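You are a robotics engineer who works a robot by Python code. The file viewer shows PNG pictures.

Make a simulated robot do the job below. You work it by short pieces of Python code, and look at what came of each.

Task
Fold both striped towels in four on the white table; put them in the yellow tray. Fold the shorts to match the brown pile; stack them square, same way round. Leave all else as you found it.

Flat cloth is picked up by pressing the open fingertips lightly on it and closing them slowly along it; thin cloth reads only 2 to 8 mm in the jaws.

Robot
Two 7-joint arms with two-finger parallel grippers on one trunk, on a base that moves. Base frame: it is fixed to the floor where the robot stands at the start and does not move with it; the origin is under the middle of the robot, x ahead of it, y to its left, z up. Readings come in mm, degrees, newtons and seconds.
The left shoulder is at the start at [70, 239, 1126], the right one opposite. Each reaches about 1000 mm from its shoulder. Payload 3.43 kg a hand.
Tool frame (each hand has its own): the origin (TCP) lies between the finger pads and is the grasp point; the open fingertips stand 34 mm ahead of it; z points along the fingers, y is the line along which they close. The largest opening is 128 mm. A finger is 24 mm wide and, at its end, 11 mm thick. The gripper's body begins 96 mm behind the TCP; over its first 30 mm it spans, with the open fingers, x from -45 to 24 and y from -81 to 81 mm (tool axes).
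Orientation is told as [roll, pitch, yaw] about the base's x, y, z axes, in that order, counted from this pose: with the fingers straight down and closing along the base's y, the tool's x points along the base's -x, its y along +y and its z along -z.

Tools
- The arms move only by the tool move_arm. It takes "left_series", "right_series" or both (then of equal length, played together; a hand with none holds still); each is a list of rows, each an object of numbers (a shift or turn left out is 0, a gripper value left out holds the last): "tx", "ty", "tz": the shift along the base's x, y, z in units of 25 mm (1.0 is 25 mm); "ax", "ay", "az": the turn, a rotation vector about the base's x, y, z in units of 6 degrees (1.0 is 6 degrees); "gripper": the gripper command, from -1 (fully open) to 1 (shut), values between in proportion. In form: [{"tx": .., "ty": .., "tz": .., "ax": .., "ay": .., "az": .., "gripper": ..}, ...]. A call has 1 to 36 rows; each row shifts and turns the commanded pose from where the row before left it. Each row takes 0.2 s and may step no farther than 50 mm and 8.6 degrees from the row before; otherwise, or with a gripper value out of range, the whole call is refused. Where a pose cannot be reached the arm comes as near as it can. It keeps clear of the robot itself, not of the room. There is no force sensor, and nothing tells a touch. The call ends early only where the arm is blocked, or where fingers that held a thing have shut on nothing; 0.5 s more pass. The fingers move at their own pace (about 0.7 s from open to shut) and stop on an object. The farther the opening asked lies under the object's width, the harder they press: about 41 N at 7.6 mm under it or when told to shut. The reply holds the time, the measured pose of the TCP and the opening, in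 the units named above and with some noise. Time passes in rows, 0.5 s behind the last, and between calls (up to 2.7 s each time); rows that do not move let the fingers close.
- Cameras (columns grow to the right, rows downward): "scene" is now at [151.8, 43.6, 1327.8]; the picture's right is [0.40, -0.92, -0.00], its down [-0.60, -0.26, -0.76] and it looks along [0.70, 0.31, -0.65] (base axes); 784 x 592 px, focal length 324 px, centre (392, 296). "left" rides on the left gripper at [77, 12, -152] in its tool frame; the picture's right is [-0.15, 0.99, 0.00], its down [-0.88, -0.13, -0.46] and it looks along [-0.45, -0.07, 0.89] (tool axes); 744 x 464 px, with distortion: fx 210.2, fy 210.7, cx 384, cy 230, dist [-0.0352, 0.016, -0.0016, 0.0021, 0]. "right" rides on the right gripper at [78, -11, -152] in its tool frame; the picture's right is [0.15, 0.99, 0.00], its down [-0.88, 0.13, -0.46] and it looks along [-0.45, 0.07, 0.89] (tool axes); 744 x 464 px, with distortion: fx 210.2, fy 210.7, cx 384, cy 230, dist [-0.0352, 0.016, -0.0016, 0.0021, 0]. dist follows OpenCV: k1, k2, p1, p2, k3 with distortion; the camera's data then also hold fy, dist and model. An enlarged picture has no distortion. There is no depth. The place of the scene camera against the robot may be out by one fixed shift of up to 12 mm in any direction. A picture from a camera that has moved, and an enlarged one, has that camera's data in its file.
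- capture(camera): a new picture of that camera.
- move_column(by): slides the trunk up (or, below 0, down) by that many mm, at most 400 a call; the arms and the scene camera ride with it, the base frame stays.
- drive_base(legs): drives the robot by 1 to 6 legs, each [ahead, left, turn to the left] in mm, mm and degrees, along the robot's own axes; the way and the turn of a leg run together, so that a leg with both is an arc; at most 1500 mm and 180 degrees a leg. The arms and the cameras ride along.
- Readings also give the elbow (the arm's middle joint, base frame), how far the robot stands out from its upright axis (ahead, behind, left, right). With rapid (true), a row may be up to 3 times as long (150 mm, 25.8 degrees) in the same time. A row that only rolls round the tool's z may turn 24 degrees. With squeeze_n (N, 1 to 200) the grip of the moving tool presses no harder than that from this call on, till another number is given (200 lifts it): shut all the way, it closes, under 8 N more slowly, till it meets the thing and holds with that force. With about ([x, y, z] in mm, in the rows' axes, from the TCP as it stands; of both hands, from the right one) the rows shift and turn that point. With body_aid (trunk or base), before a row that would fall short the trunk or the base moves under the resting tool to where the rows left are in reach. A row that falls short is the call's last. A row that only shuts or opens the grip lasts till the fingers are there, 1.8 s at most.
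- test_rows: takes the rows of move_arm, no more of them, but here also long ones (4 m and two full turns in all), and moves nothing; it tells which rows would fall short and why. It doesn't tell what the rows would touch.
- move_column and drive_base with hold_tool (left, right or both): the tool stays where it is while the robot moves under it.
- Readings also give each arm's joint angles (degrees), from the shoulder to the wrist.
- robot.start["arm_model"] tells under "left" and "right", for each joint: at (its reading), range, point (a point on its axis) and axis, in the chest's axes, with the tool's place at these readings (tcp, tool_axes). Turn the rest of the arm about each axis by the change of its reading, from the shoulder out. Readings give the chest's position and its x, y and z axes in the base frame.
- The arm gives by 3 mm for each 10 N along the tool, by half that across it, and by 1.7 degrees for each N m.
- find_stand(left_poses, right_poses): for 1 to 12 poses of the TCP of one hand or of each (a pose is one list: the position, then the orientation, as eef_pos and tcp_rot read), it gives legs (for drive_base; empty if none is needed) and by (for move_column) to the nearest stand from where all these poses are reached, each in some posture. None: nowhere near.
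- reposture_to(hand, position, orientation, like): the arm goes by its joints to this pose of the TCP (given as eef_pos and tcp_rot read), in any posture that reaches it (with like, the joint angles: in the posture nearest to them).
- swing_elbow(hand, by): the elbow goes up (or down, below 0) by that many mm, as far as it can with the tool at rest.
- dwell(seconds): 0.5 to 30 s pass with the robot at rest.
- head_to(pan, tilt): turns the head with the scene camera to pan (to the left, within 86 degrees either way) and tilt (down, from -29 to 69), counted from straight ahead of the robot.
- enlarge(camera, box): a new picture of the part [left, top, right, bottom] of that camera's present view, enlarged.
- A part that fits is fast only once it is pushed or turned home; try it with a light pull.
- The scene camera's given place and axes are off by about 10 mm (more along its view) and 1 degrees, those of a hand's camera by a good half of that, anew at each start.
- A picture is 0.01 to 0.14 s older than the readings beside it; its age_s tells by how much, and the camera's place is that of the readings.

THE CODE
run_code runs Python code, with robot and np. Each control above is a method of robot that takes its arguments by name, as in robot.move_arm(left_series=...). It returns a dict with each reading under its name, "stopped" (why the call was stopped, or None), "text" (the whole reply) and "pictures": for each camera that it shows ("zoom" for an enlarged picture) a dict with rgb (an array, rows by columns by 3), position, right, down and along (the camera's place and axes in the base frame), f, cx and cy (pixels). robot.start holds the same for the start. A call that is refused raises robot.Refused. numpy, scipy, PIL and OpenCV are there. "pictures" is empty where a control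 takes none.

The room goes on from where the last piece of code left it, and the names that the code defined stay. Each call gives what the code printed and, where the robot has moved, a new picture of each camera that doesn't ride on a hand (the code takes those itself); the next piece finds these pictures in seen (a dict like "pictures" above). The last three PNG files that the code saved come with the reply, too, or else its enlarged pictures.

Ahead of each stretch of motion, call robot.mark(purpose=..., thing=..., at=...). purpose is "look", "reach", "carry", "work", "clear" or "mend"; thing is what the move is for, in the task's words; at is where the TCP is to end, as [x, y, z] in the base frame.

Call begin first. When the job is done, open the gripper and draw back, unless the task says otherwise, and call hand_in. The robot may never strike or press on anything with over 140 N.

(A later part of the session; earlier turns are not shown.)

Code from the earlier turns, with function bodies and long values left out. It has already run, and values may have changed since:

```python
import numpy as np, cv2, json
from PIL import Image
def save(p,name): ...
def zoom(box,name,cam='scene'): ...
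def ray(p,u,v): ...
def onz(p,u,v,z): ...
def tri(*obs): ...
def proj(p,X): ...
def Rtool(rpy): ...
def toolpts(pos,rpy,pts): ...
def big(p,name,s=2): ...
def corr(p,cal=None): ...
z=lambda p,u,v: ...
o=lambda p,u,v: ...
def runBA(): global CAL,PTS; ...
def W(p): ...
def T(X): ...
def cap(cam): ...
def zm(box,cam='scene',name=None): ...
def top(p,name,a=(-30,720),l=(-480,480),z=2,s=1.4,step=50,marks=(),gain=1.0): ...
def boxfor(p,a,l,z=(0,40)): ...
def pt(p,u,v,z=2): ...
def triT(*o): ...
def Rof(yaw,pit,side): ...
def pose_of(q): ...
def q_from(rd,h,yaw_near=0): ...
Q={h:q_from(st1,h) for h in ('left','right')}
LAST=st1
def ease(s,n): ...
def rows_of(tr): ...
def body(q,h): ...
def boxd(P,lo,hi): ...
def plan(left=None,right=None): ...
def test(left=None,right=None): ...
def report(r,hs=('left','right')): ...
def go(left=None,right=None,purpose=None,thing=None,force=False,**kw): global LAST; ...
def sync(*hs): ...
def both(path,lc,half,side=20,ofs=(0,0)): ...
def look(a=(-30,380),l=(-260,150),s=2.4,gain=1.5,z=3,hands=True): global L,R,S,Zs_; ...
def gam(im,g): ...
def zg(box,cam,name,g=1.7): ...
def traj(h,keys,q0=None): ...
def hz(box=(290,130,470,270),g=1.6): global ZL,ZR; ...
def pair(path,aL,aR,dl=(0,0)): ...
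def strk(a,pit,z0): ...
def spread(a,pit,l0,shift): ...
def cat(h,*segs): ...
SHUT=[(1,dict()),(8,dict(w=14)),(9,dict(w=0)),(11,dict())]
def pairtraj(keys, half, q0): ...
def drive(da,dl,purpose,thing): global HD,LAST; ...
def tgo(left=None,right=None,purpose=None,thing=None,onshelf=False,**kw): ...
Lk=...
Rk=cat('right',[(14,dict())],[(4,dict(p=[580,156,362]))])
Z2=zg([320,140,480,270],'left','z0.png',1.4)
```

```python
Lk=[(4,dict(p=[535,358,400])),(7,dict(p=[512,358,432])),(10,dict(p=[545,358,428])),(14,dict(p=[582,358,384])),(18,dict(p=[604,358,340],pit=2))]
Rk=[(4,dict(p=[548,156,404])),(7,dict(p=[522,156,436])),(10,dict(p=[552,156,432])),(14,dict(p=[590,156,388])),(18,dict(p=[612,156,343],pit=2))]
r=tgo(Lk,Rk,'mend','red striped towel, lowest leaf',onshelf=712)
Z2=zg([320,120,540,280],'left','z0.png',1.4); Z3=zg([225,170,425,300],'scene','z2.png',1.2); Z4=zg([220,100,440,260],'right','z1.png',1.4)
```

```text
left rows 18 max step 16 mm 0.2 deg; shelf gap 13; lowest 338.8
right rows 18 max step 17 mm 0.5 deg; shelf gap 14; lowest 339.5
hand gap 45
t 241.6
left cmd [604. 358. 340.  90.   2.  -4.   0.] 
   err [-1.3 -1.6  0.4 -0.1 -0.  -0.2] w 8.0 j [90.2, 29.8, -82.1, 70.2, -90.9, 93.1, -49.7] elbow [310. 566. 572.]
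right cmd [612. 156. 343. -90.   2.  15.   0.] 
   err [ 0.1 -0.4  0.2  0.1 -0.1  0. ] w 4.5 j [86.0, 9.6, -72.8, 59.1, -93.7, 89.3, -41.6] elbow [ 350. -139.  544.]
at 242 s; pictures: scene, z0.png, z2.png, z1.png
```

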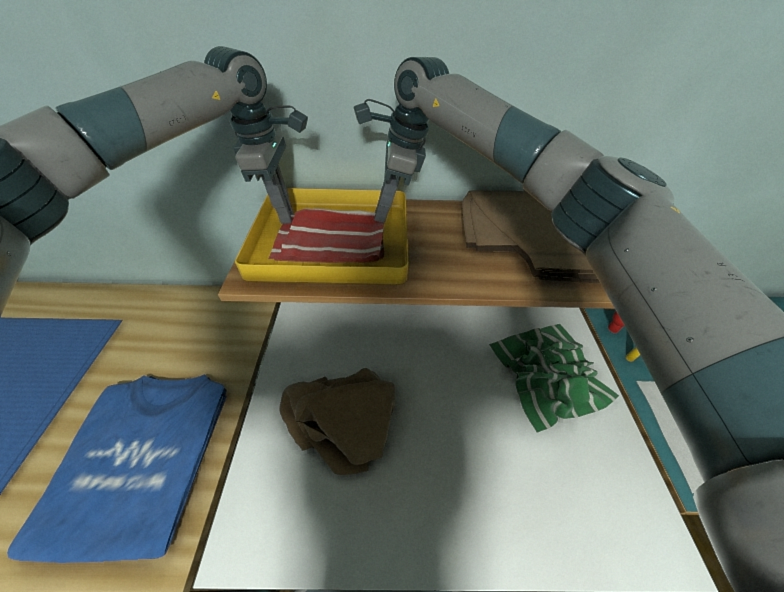

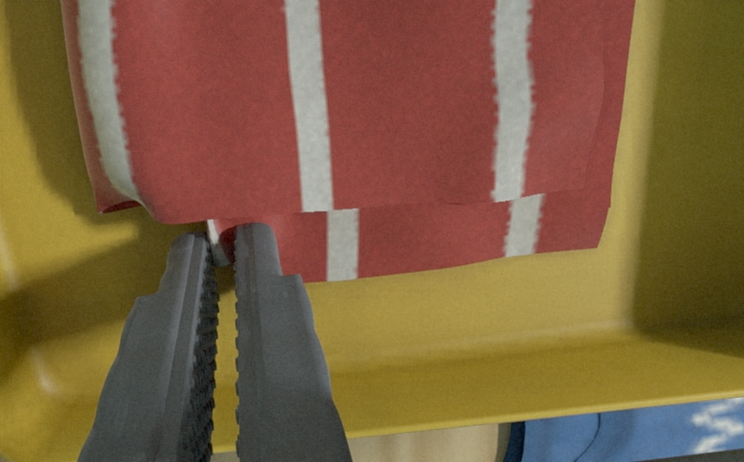

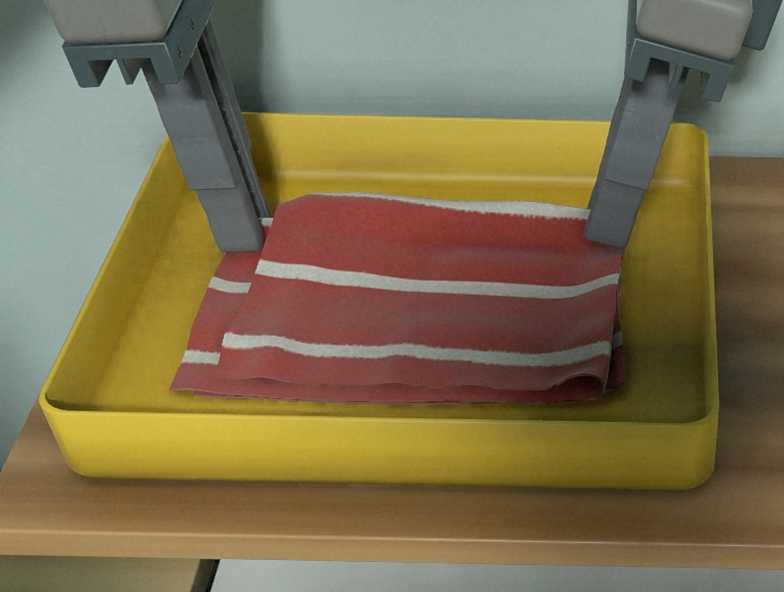

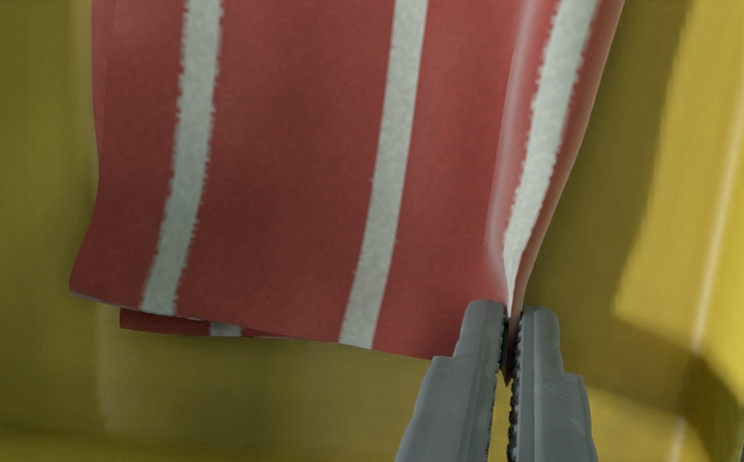

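```python
Lk=[(3,dict(d=[9,2,1],w=34)),(7,dict(p=[600,366,410],w=40)),(17,dict(p=[300,300,470],pit=10,side=-12))]
Rk=[(3,dict(d=[11,-1,1],w=34)),(7,dict(p=[610,140,410],w=40)),(17,dict(p=[300,0,470],pit=10,side=12))]
r=tgo(Lk,Rk,'clear','red striped towel',onshelf=714)
Z3=zg([225,170,425,300],'scene','z2.png',1.2); top(Z3,'z1.png',a=(400,700),l=(80,430),z=334,s=2.8,gain=1.3)
```

```text
left rows 17 max step 49 mm 0.7 deg; shelf gap 12; lowest 338.4
right rows 17 max step 54 mm 0.6 deg; shelf gap 13; lowest 339.4
hand gap 45
 every row is in reach
Traceback (most recent call last):
  File "code87", line 4, in <module>
    r=tgo(Lk,Rk,'clear','red striped towel',onshelf=714)
  File "code80", line 8, in tgo
    if 'every row is in reach' not in t_ or not ok: print(buf.getvalue(),t_); raise Exception('not run')
                                                                              ^^^^^^^^^^^^^^^^^^^^^^^^^^
Exception: not run
at 242 s; pictures: scene
```

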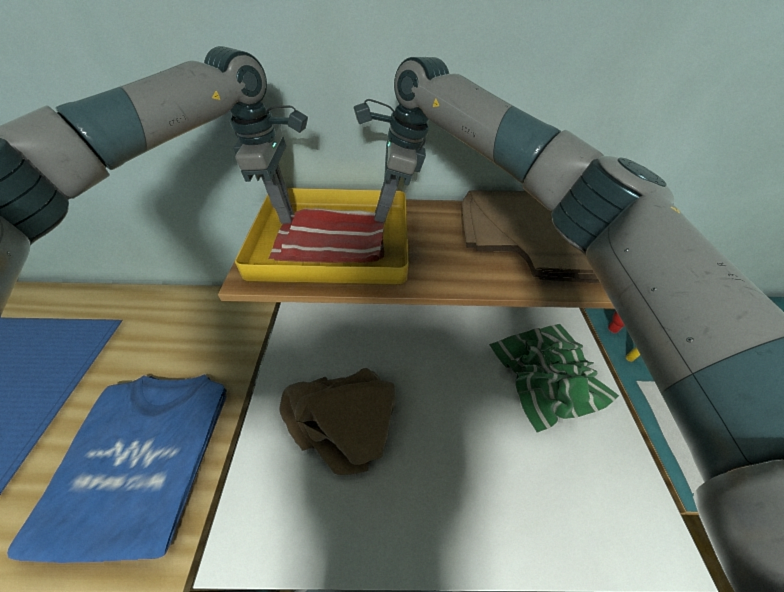

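```python
Lk=[(3,dict(d=[9,2,1],w=34)),(7,dict(p=[600,366,410],w=38)),(13,dict(p=[470,345,450],pit=8,side=-12))]
Rk=[(3,dict(d=[11,-1,1],w=34)),(7,dict(p=[610,140,410],w=38)),(13,dict(p=[480,60,450],pit=8,side=12))]
r=tgo(Lk,Rk,'clear','red striped towel',onshelf=714)
Z3=zg([225,170,425,300],'scene','z2.png',1.2); top(Z3,'z1.png',a=(400,700),l=(80,430),z=334,s=2.8,gain=1.3)
R=cap('right'); L=cap('left'); Image.fromarray(gam(np.vstack([L['rgb'],R['rgb']]),1.3)).save('h.png')
```

```text
left rows 13 max step 32 mm 0.9 deg; shelf gap 12; lowest 338.3
right rows 13 max step 37 mm 0.6 deg; shelf gap 13; lowest 339.4
hand gap 45
t 245.1
left cmd [470. 345. 450.  90.   8. -12.  38.] 
   err [-1.1 -1.5 -0.2  0.1  0.2  0.2] w 36.8 j [96.1, 45.3, -74.9, 104.7, -82.3, 93.2, -28.7] elbow [243. 664. 608.]
right cmd [480.  60. 450. -90.   8.  12.  38.] 
   err [-0.5 -0.6  0.3  0.3 -0.1  0.2] w 36.8 j [91.0, 29.6, -67.5, 100.5, -88.8, 98.2, -19.2] elbow [ 309. -283.  584.]
at 245 s; pictures: scene, z2.png, z1.png, h.png
```

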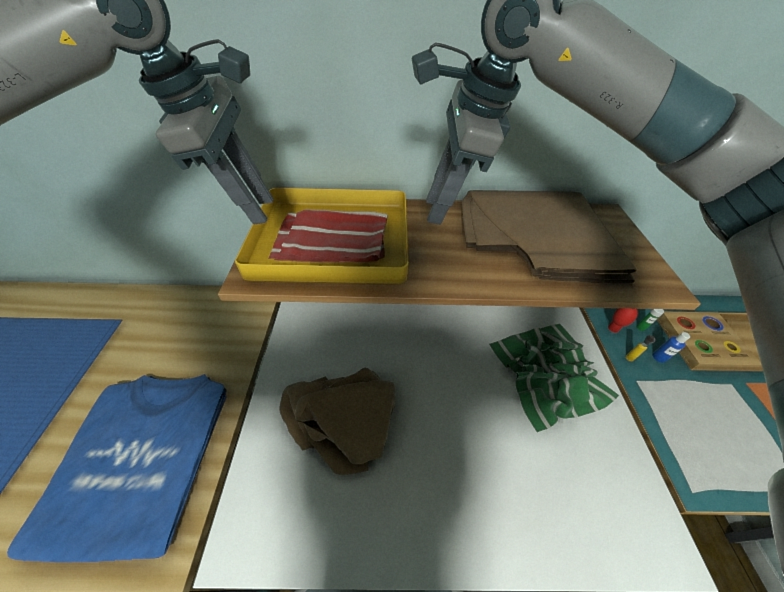

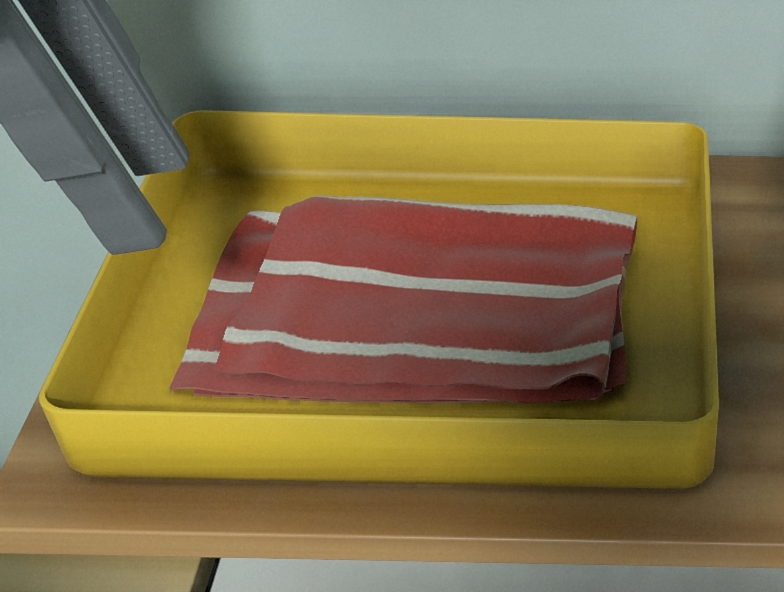

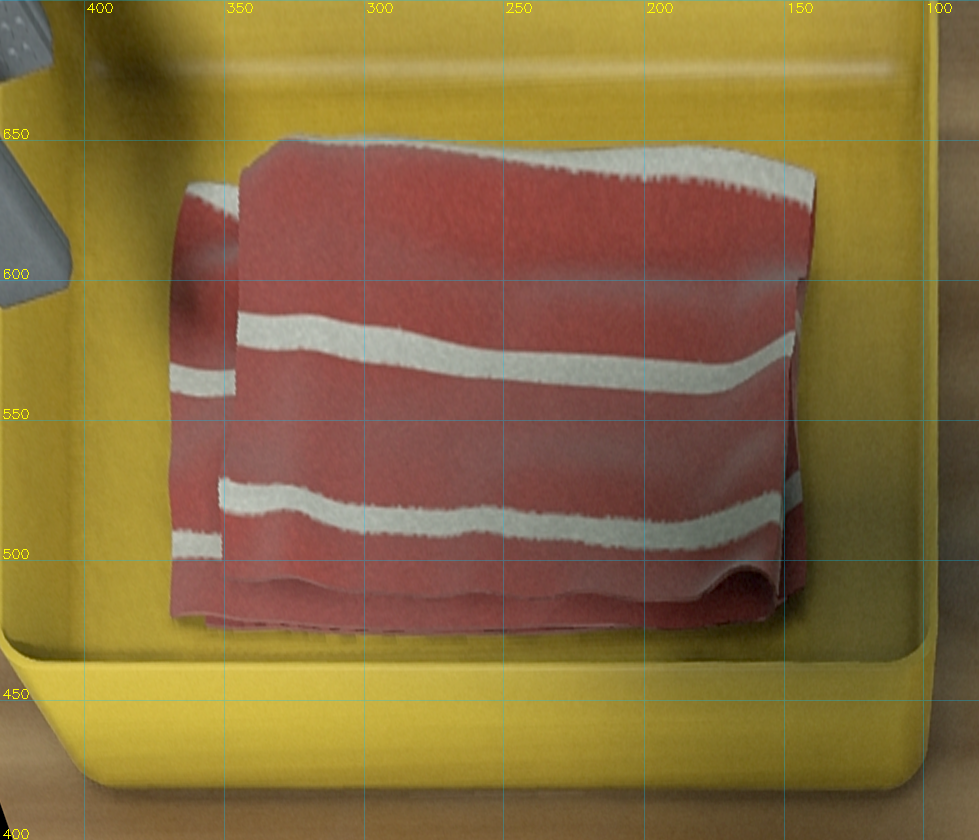

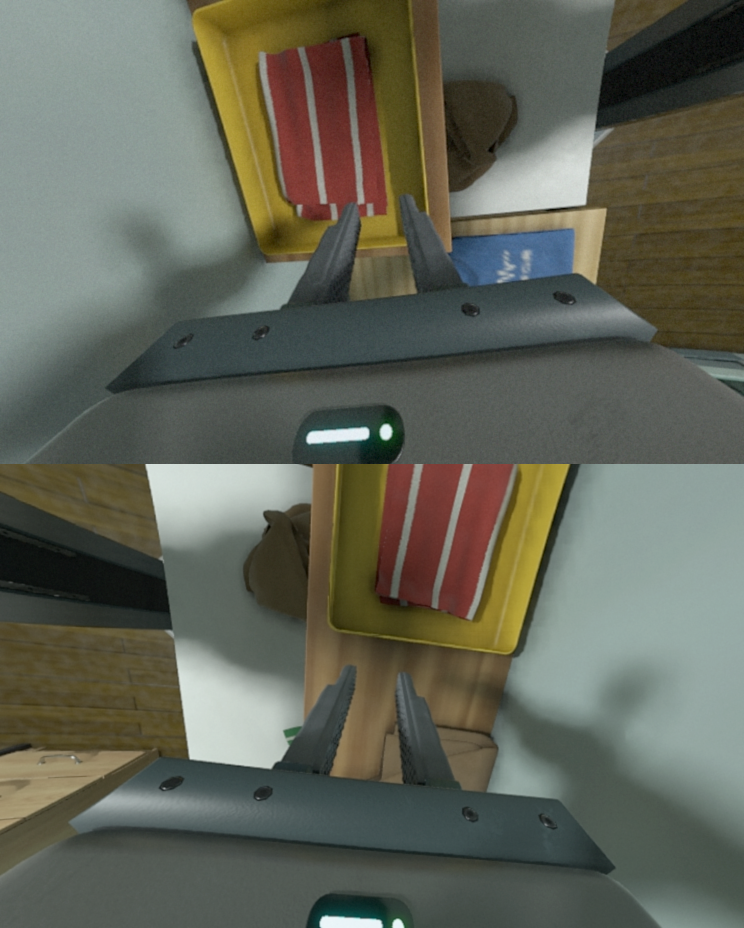

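```python
S=cap('scene'); Image.fromarray(S['rgb']).resize((1568,1184),Image.LANCZOS).save('s.png')
top(S,'t.png',a=(-30,720),l=(-520,480),s=1.3,gain=1.3)
print(LAST['text'])
```

```text
t: 245.1
left_eef_pos: [854.4, 694.3, 1243.2]
left_tcp_rot: [-8.3, 11.8, 101.8]
left_width: 36.8
left_joint angles: [96.1, 45.3, -74.9, 104.7, -82.3, 93.2, -28.7]
left_elbow: [571.0, 952.0, 1368.0]
right_eef_pos: [929.7, 405.6, 1243.7]
right_tcp_rot: [8.1, 12.1, -76.3]
right_width: 36.8
right_joint angles: [91.0, 29.6, -67.5, 100.5, -88.8, 98.2, -19.2]
right_elbow: [841.0, 42.0, 1344.0]
left joints allow a turn about the tool's z of: [140.0, -200.0]
right joints allow a turn about the tool's z of: [190.0, -150.0]
trunk travel left (down, up): [-805.0, 135.0]
robot x, y, heading: [303.4, 356.1, 12.6]
stands out: [670.0, 300.0, 600.0, 500.0]
chest position: [308.4, 359.3, 1324.8]
chest axes: [[0.976, 0.2177, -0.0046], [-0.2177, 0.976, -0.0006], [0.0044, 0.0015, 1.0]]
head pan, tilt: [-0.1, 47.9]
at 245 s; pictures: s.png, t.png
```

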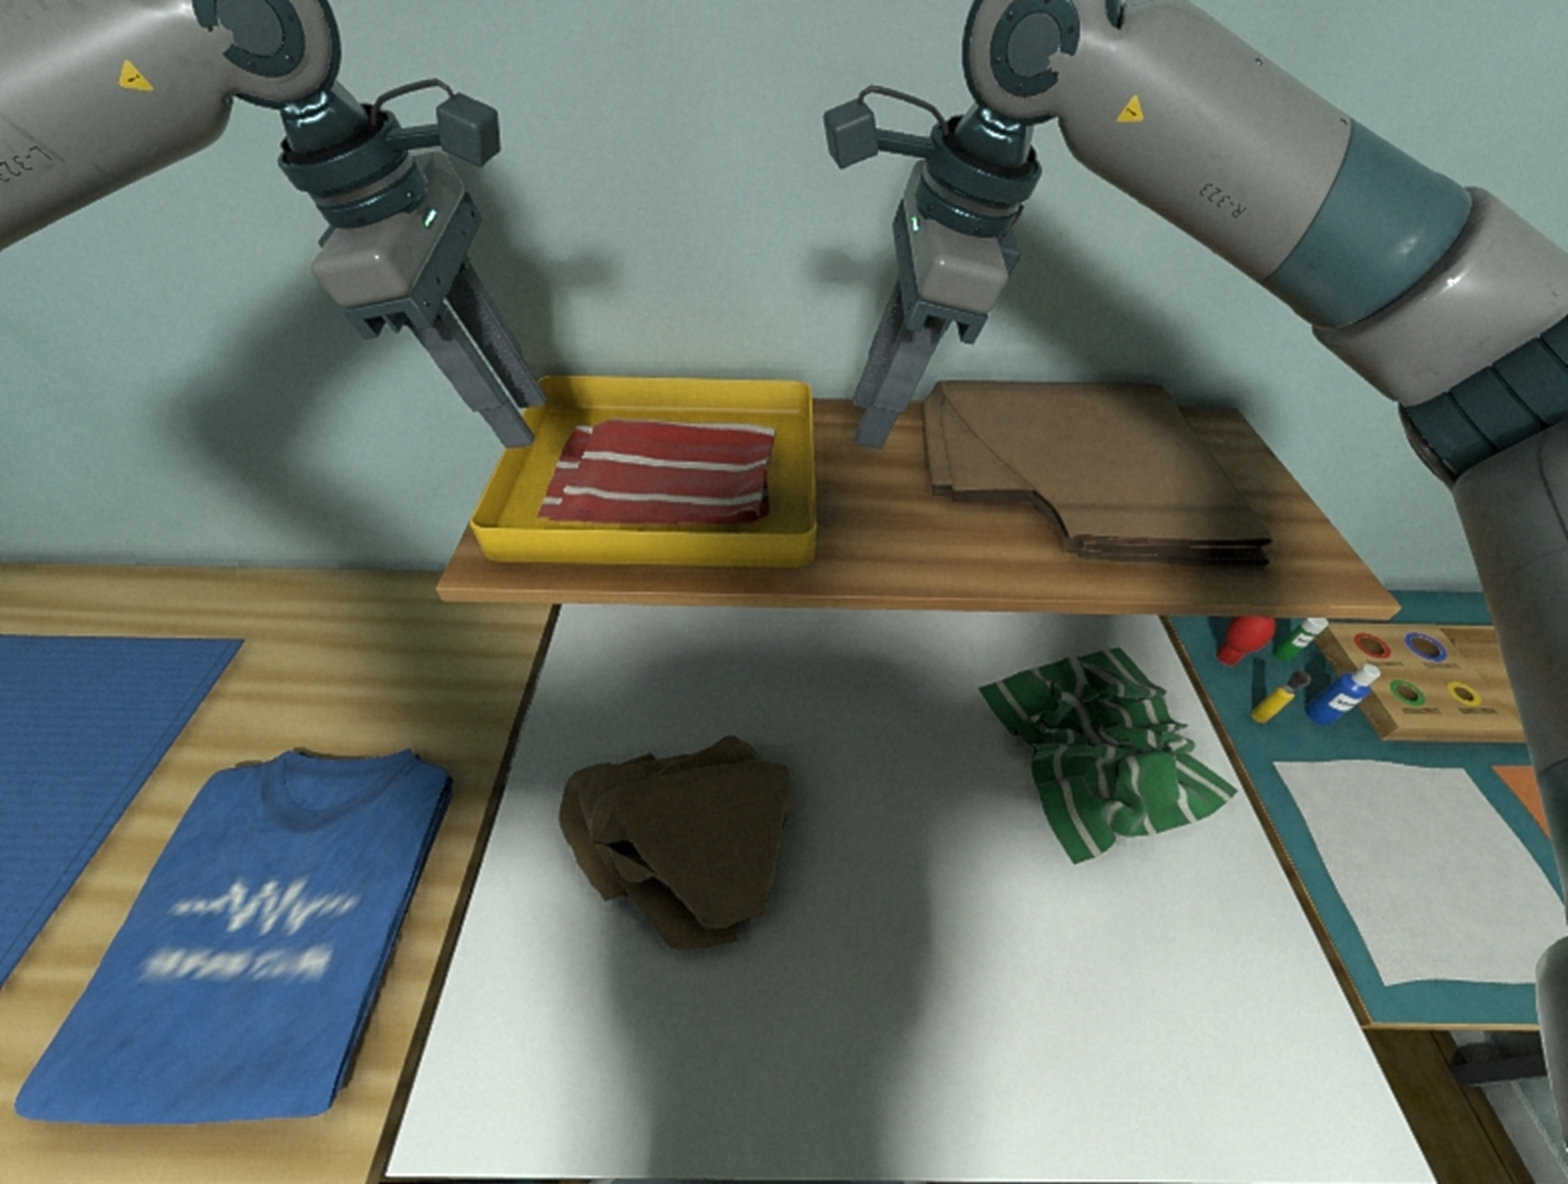

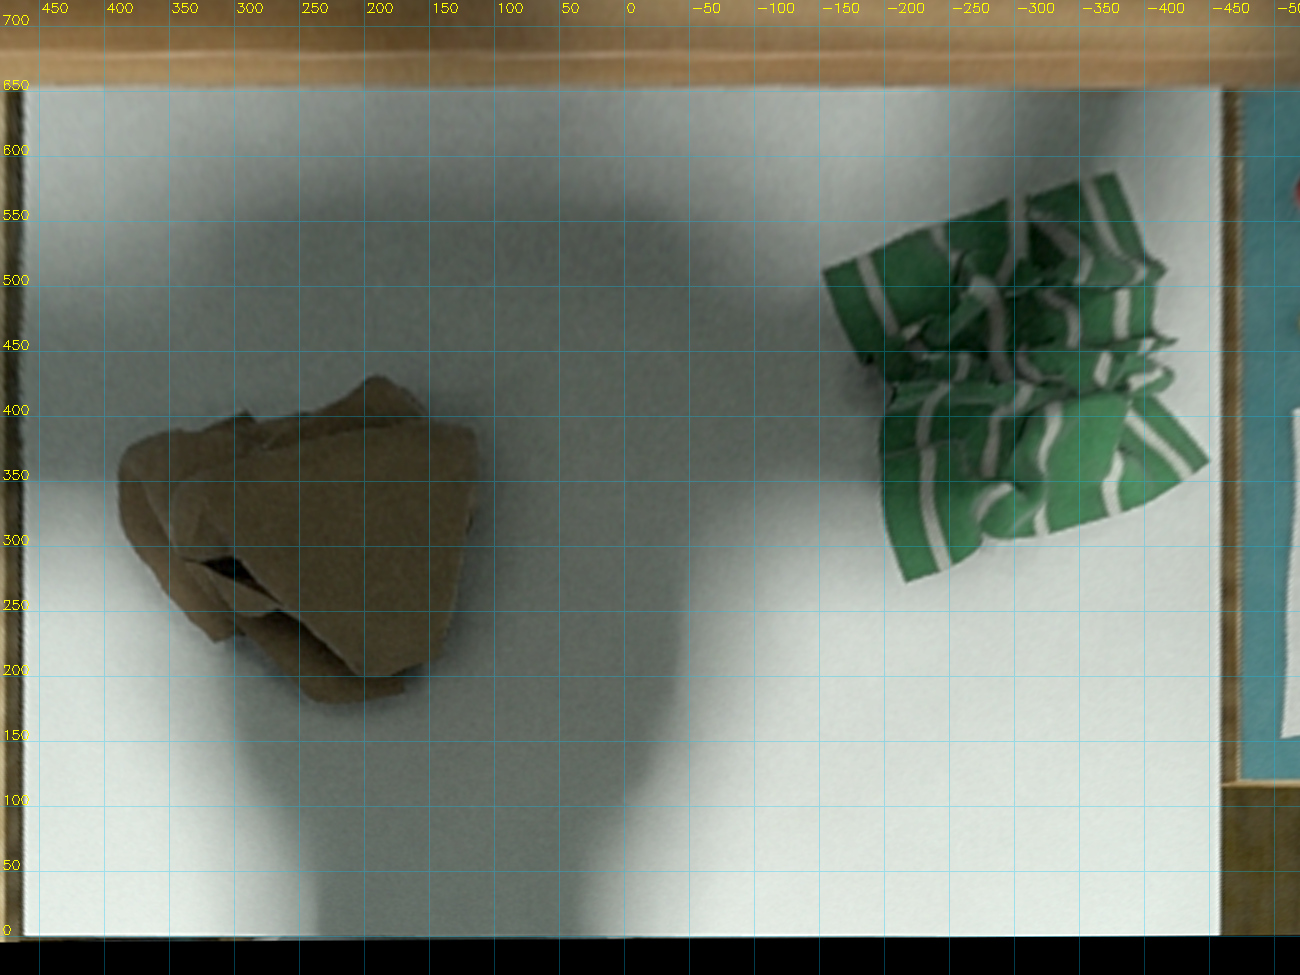

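```python
Zg0=zm(boxfor(S,(250,610),(-470,-130)),name='zg.png')
Zp3=zg((450,170,660,300),'scene','zp.png',1.4)
r=drive(-169,-240,'reach','green striped towel')
S=cap('scene'); Image.fromarray(S['rgb']).resize((1568,1184),Image.LANCZOS).save('s.png')
```

```text
None base [-319. -100. -760.] 13.0 {'left': array([300.7, 107.1, 449.7,  90.2,   8.1, -11.8,  38. ]), 'right': array([ 312. , -176.7,  449.9,  -89.6,    7.9,   12.2,   38. ])} 36.8 36.8
at 248 s; pictures: scene, zg.png, zp.png, s.png
```

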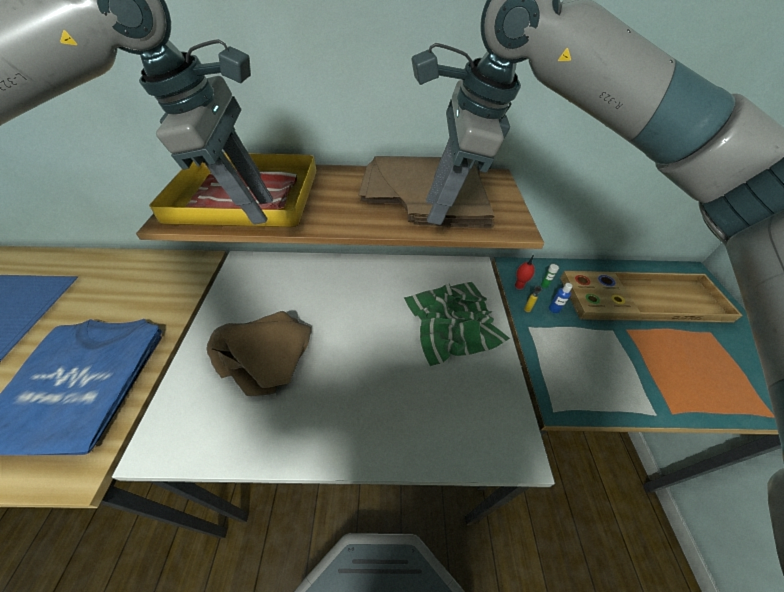

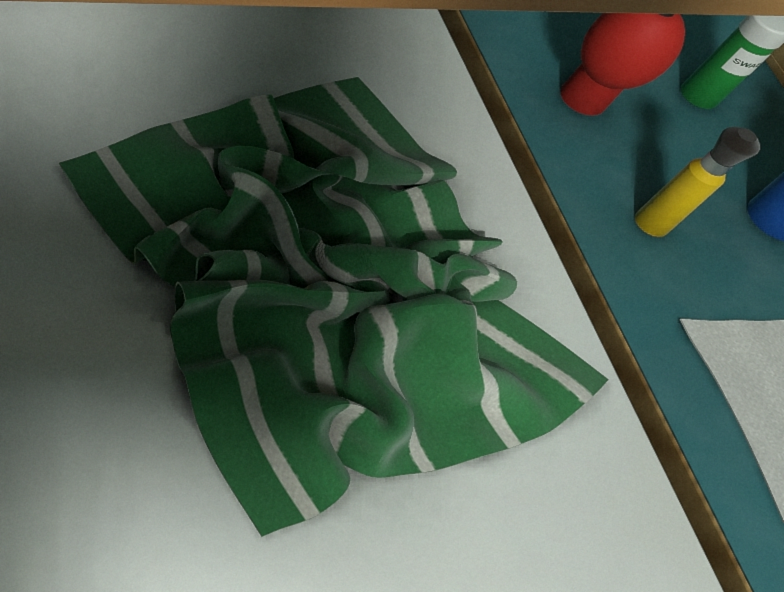

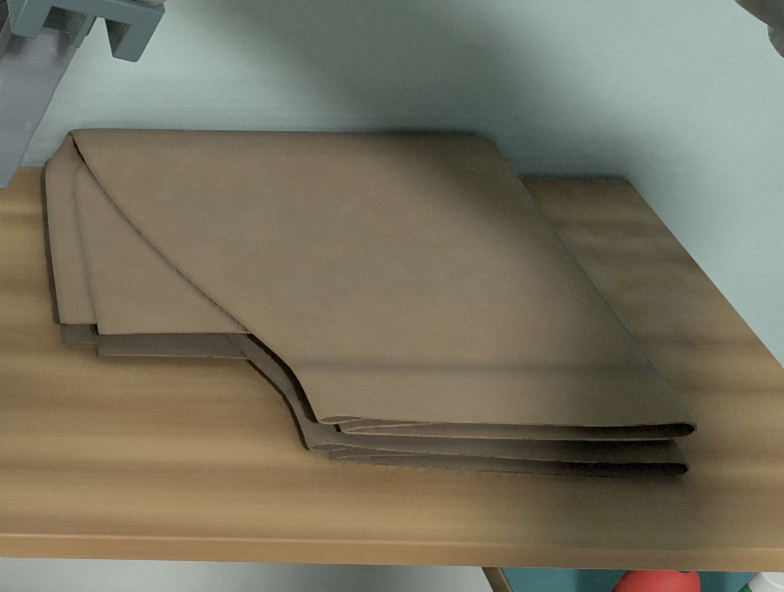

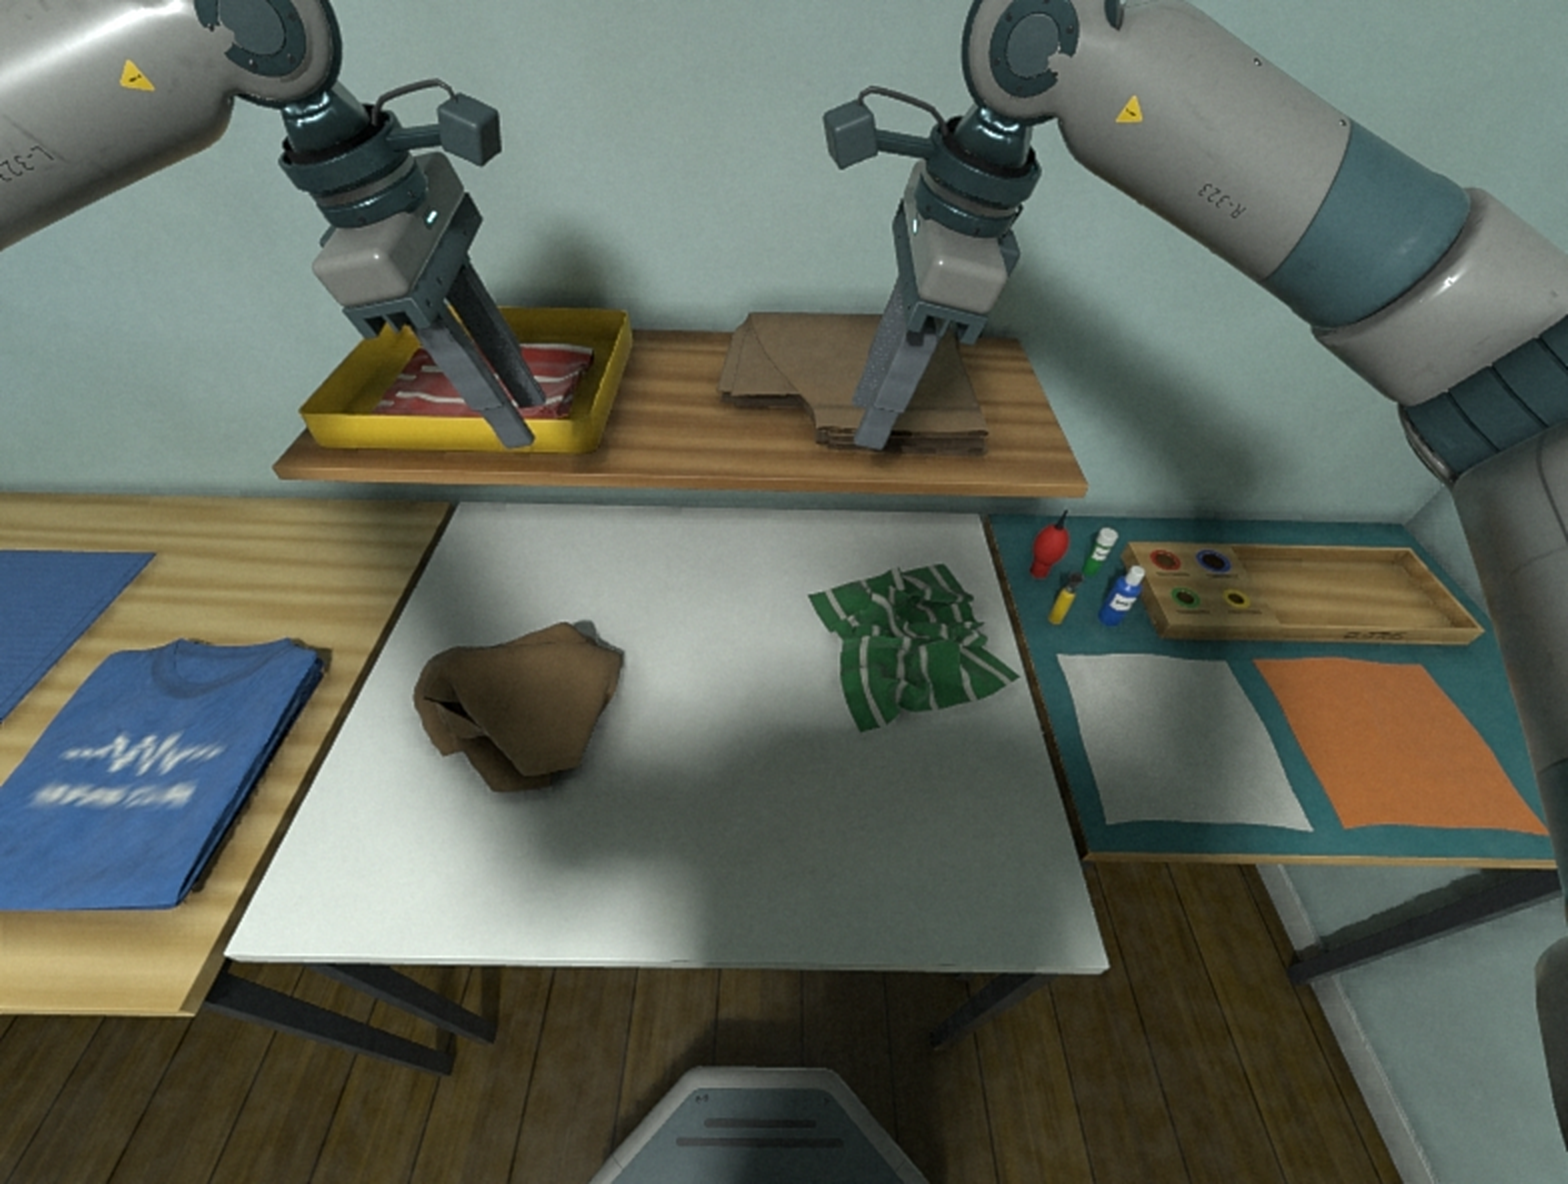

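```python
Zp4=zg((350,140,510,240),'scene','zp.png',1.4)
Zs4=zg((195,295,325,405),'scene','zs.png',1.5)
R=cap('right'); L=cap('left')
Image.fromarray(gam(np.vstack([L['rgb'],R['rgb']]),1.3)).save('h.png')
```

```text
at 248 s; pictures: zp.png, zs.png, h.png
```

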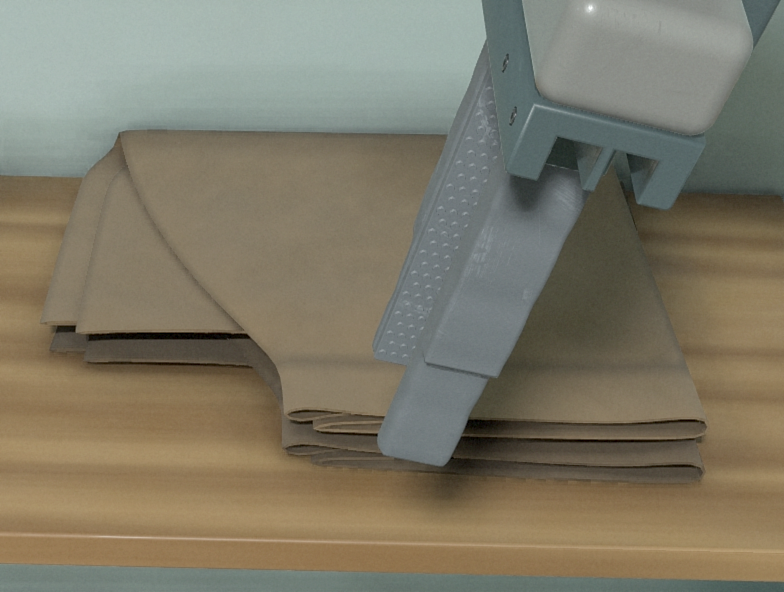

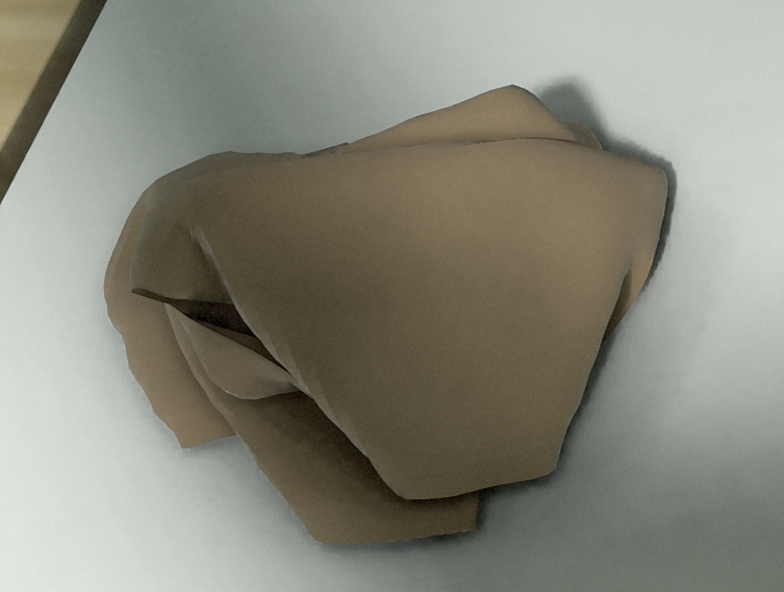

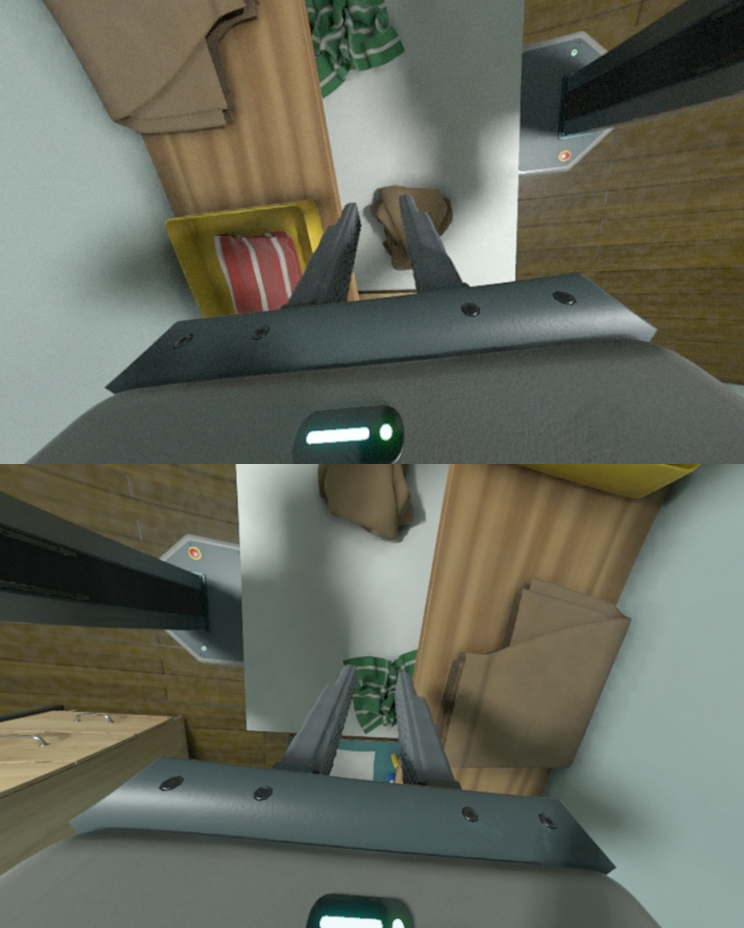

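```python
PileR2=zg((425,100,645,320),'right','zp.png',1.3)
top(PileR2,'zpt.png',a=(420,750),l=(-370,10),z=349,s=2.6,gain=1.3)
Zg1=zm(boxfor(S,(250,610),(-470,-130)),name='zg.png')
top(Zg1,'zgt.png',a=(240,610),l=(-480,-120),s=2.6,gain=1.3)
```

```text
at 248 s; pictures: zpt.png, zg.png, zgt.png
```

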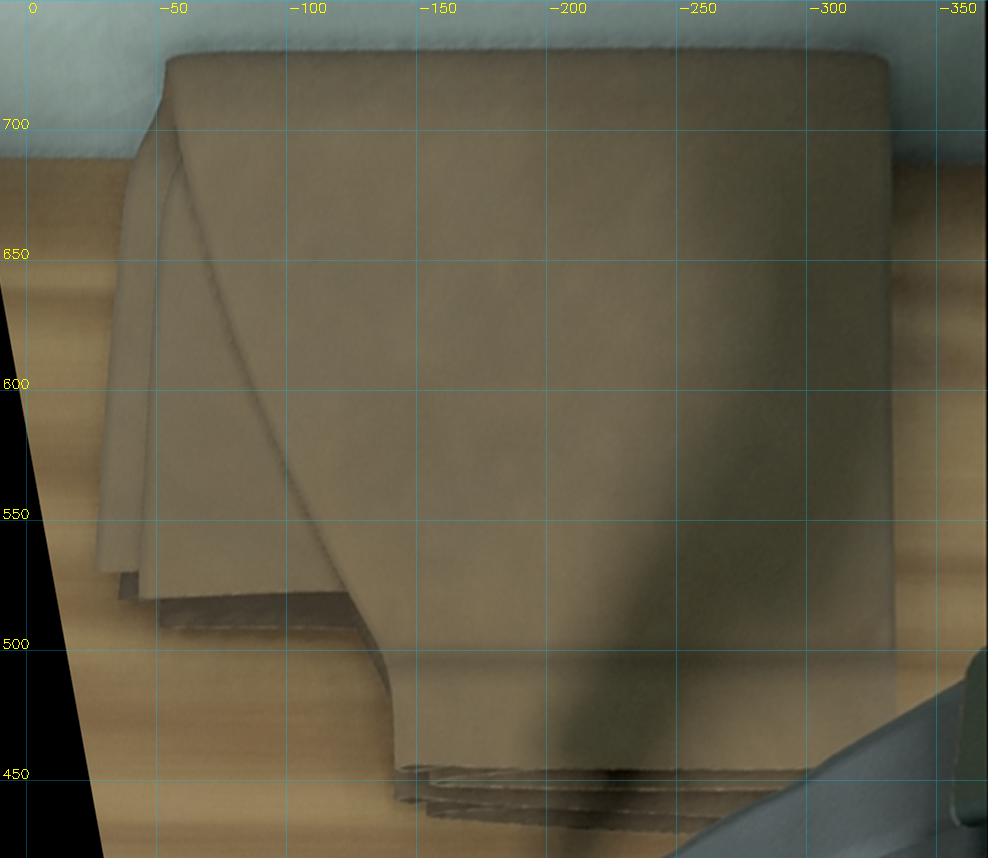

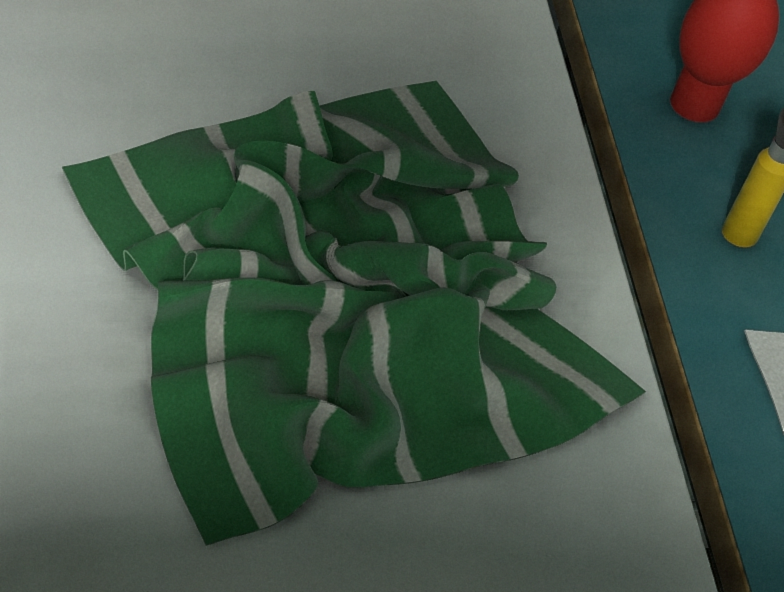

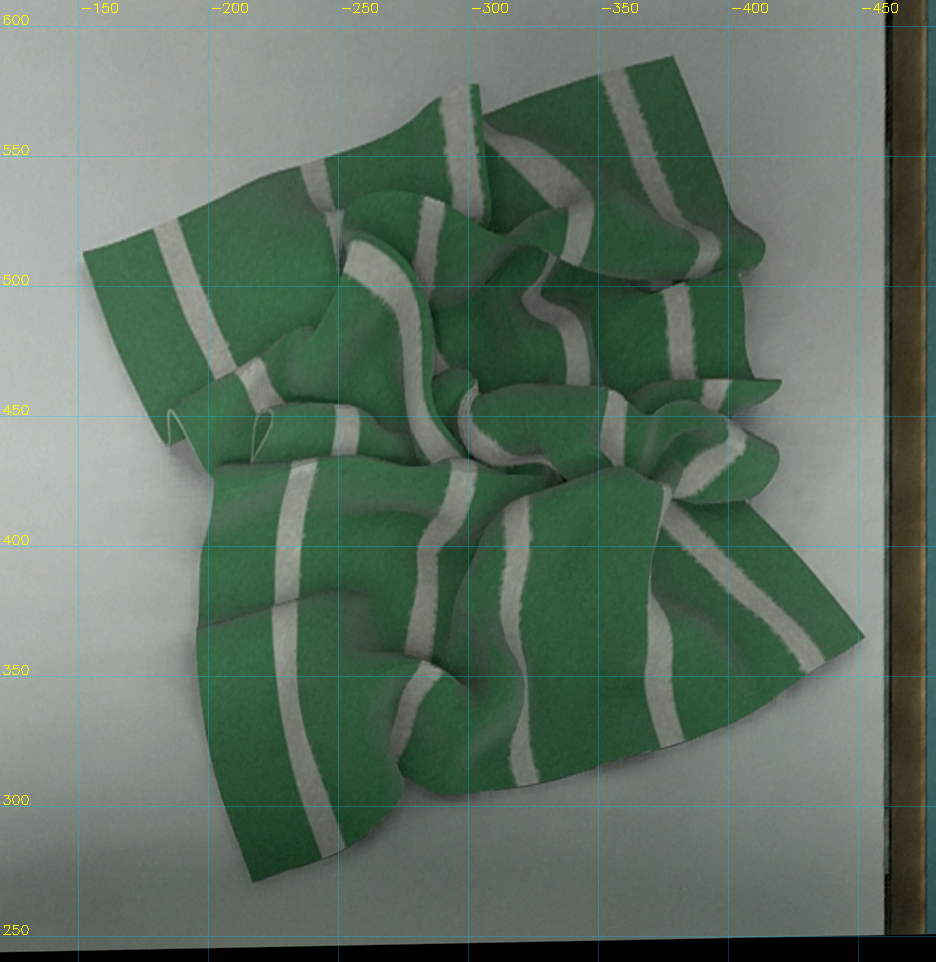

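```python
Lk=[(6,dict(p=[245,-10,310])),(12,dict(p=[268,-175,130],pit=3,side=-6)),(17,dict(p=[298,-223,36],yaw=108,pit=0,side=0,w=33))]
Rk=[(6,dict(p=[240,-310,350])),(17,dict(p=[170,-440,130],yaw=-70,pit=5,side=20,w=33))]
r=tgo(Lk,Rk,'reach','green striped towel',main='left')
L=cap('left'); ZL=zm((270,110,490,280),'left'); Image.fromarray(gam(ZL['rgb'],1.4)).save('hz.png')
top(ZL,'zt.png',a=(250,370),l=(-300,-180),s=6,step=10,gain=1.4,marks=[Q['left']])
```

```text
left rows 17 max step 46 mm 1.8 deg; shelf gap 28; lowest 36.0
right rows 17 max step 33 mm 1.3 deg; shelf gap 115; lowest 121.1
hand gap 114
t 252.8
left cmd [ 298. -223.   36.  108.   -0.   -0.   33.] 
   err [ 0.2 -0.7 -0.5 -0.  -0.1 -0.1] w 33.9 j [67.0, -5.9, -94.8, 58.7, -108.8, 76.3, -4.4] elbow [142.  67. 398.]
right cmd [ 170. -440.  130.  -70.    5.   20.   33.] 
   err [-0.6 -0.2  0.3 -0.2 -0.2  0. ] w 33.9 j [50.9, 72.3, -72.4, 115.6, -96.8, 60.1, -70.5] elbow [-114. -733.  472.]
at 253 s; pictures: scene, hz.png, zt.png
```

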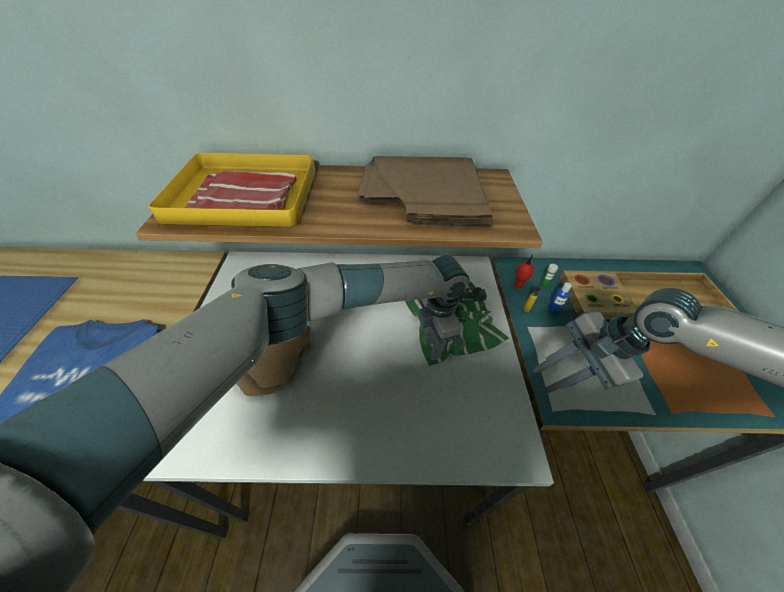

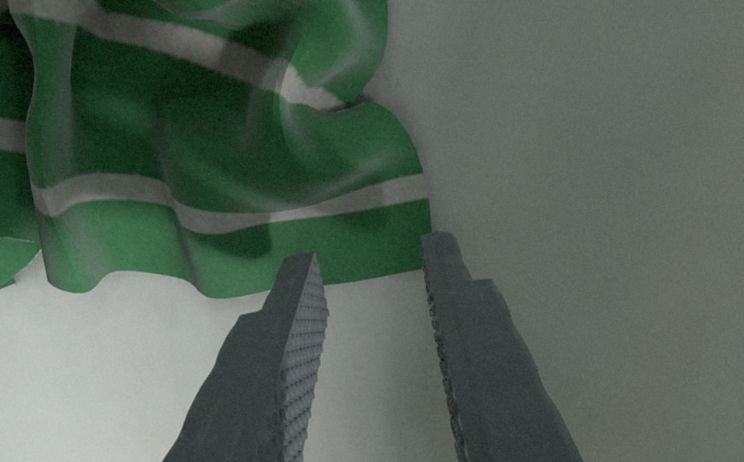

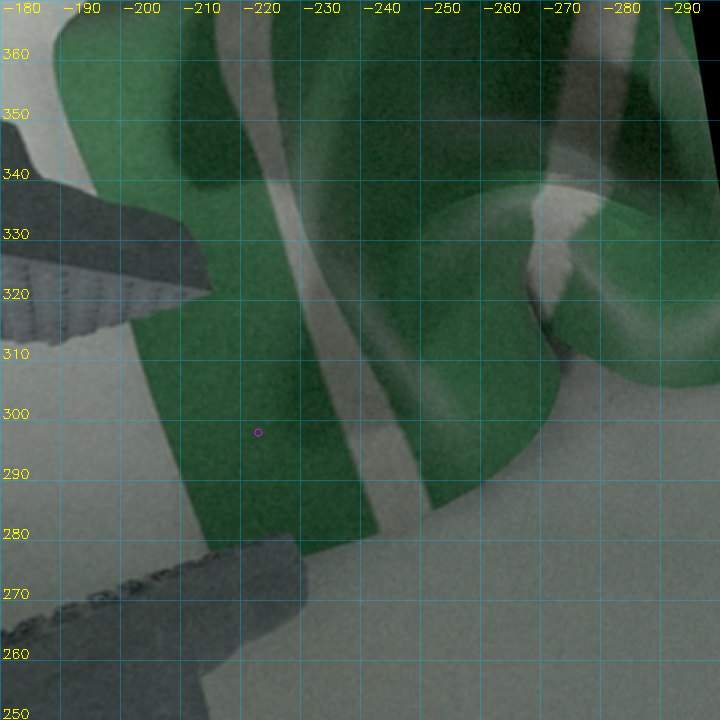

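```python
Lk=cat('left',[(3,dict(p=[302.5,-224,7])),(5,dict(z=-1.8))],SHUT)
r=tgo(Lk,None,'reach','green striped towel')
Lk=[(2,dict(d=[-4,2,16])),(12,dict(p=[175,-85,28],yaw=112,side=-8))]
Rk=[(2,{}),(12,dict(p=[235,-390,100],yaw=-60,pit=5,side=14))]
r=tgo(Lk,Rk,'work','green striped towel',main='left')
look(a=(100,560),l=(-470,-20),s=2.0)
```

```text
left rows 16 max step 12 mm 0.0 deg; shelf gap 28; lowest -1.8
hand gap 118
t 261.9
left cmd [ 302.5 -224.    -1.8  108.    -0.    -0.     0. ] 
   err [ 0.5 -1.1  3.  -0.1  0.1  0. ] w 2.4 j [64.5, -8.4, -95.8, 51.4, -109.5, 73.1, -8.2] elbow [130.  49. 380.]
left rows 12 max step 31 mm 0.9 deg; shelf gap 28; lowest -1.8
right rows 12 max step 16 mm 2.1 deg; shelf gap 74; lowest 92.6
hand gap 127
t 265.1
left cmd [175. -85.  28. 112.  -0.  -8.   0.] 
   err [-0.4 -0.6 -0.1 -0.1  0.   0.2] w 2.4 j [62.2, 22.4, -96.6, 103.3, -118.8, 72.3, 16.6] elbow [113. 278. 370.]
right cmd [ 235. -390.  100.  -60.    5.   14.   33.] 
   err [-0.6 -0.3 -0.1 -0.2  0.3 -0.1] w 33.9 j [54.5, 58.4, -74.4, 108.1, -106.5, 67.4, -72.4] elbow [ -35. -683.  426.]
at 265 s; pictures: scene, z0.png, z1.png, h.png
```

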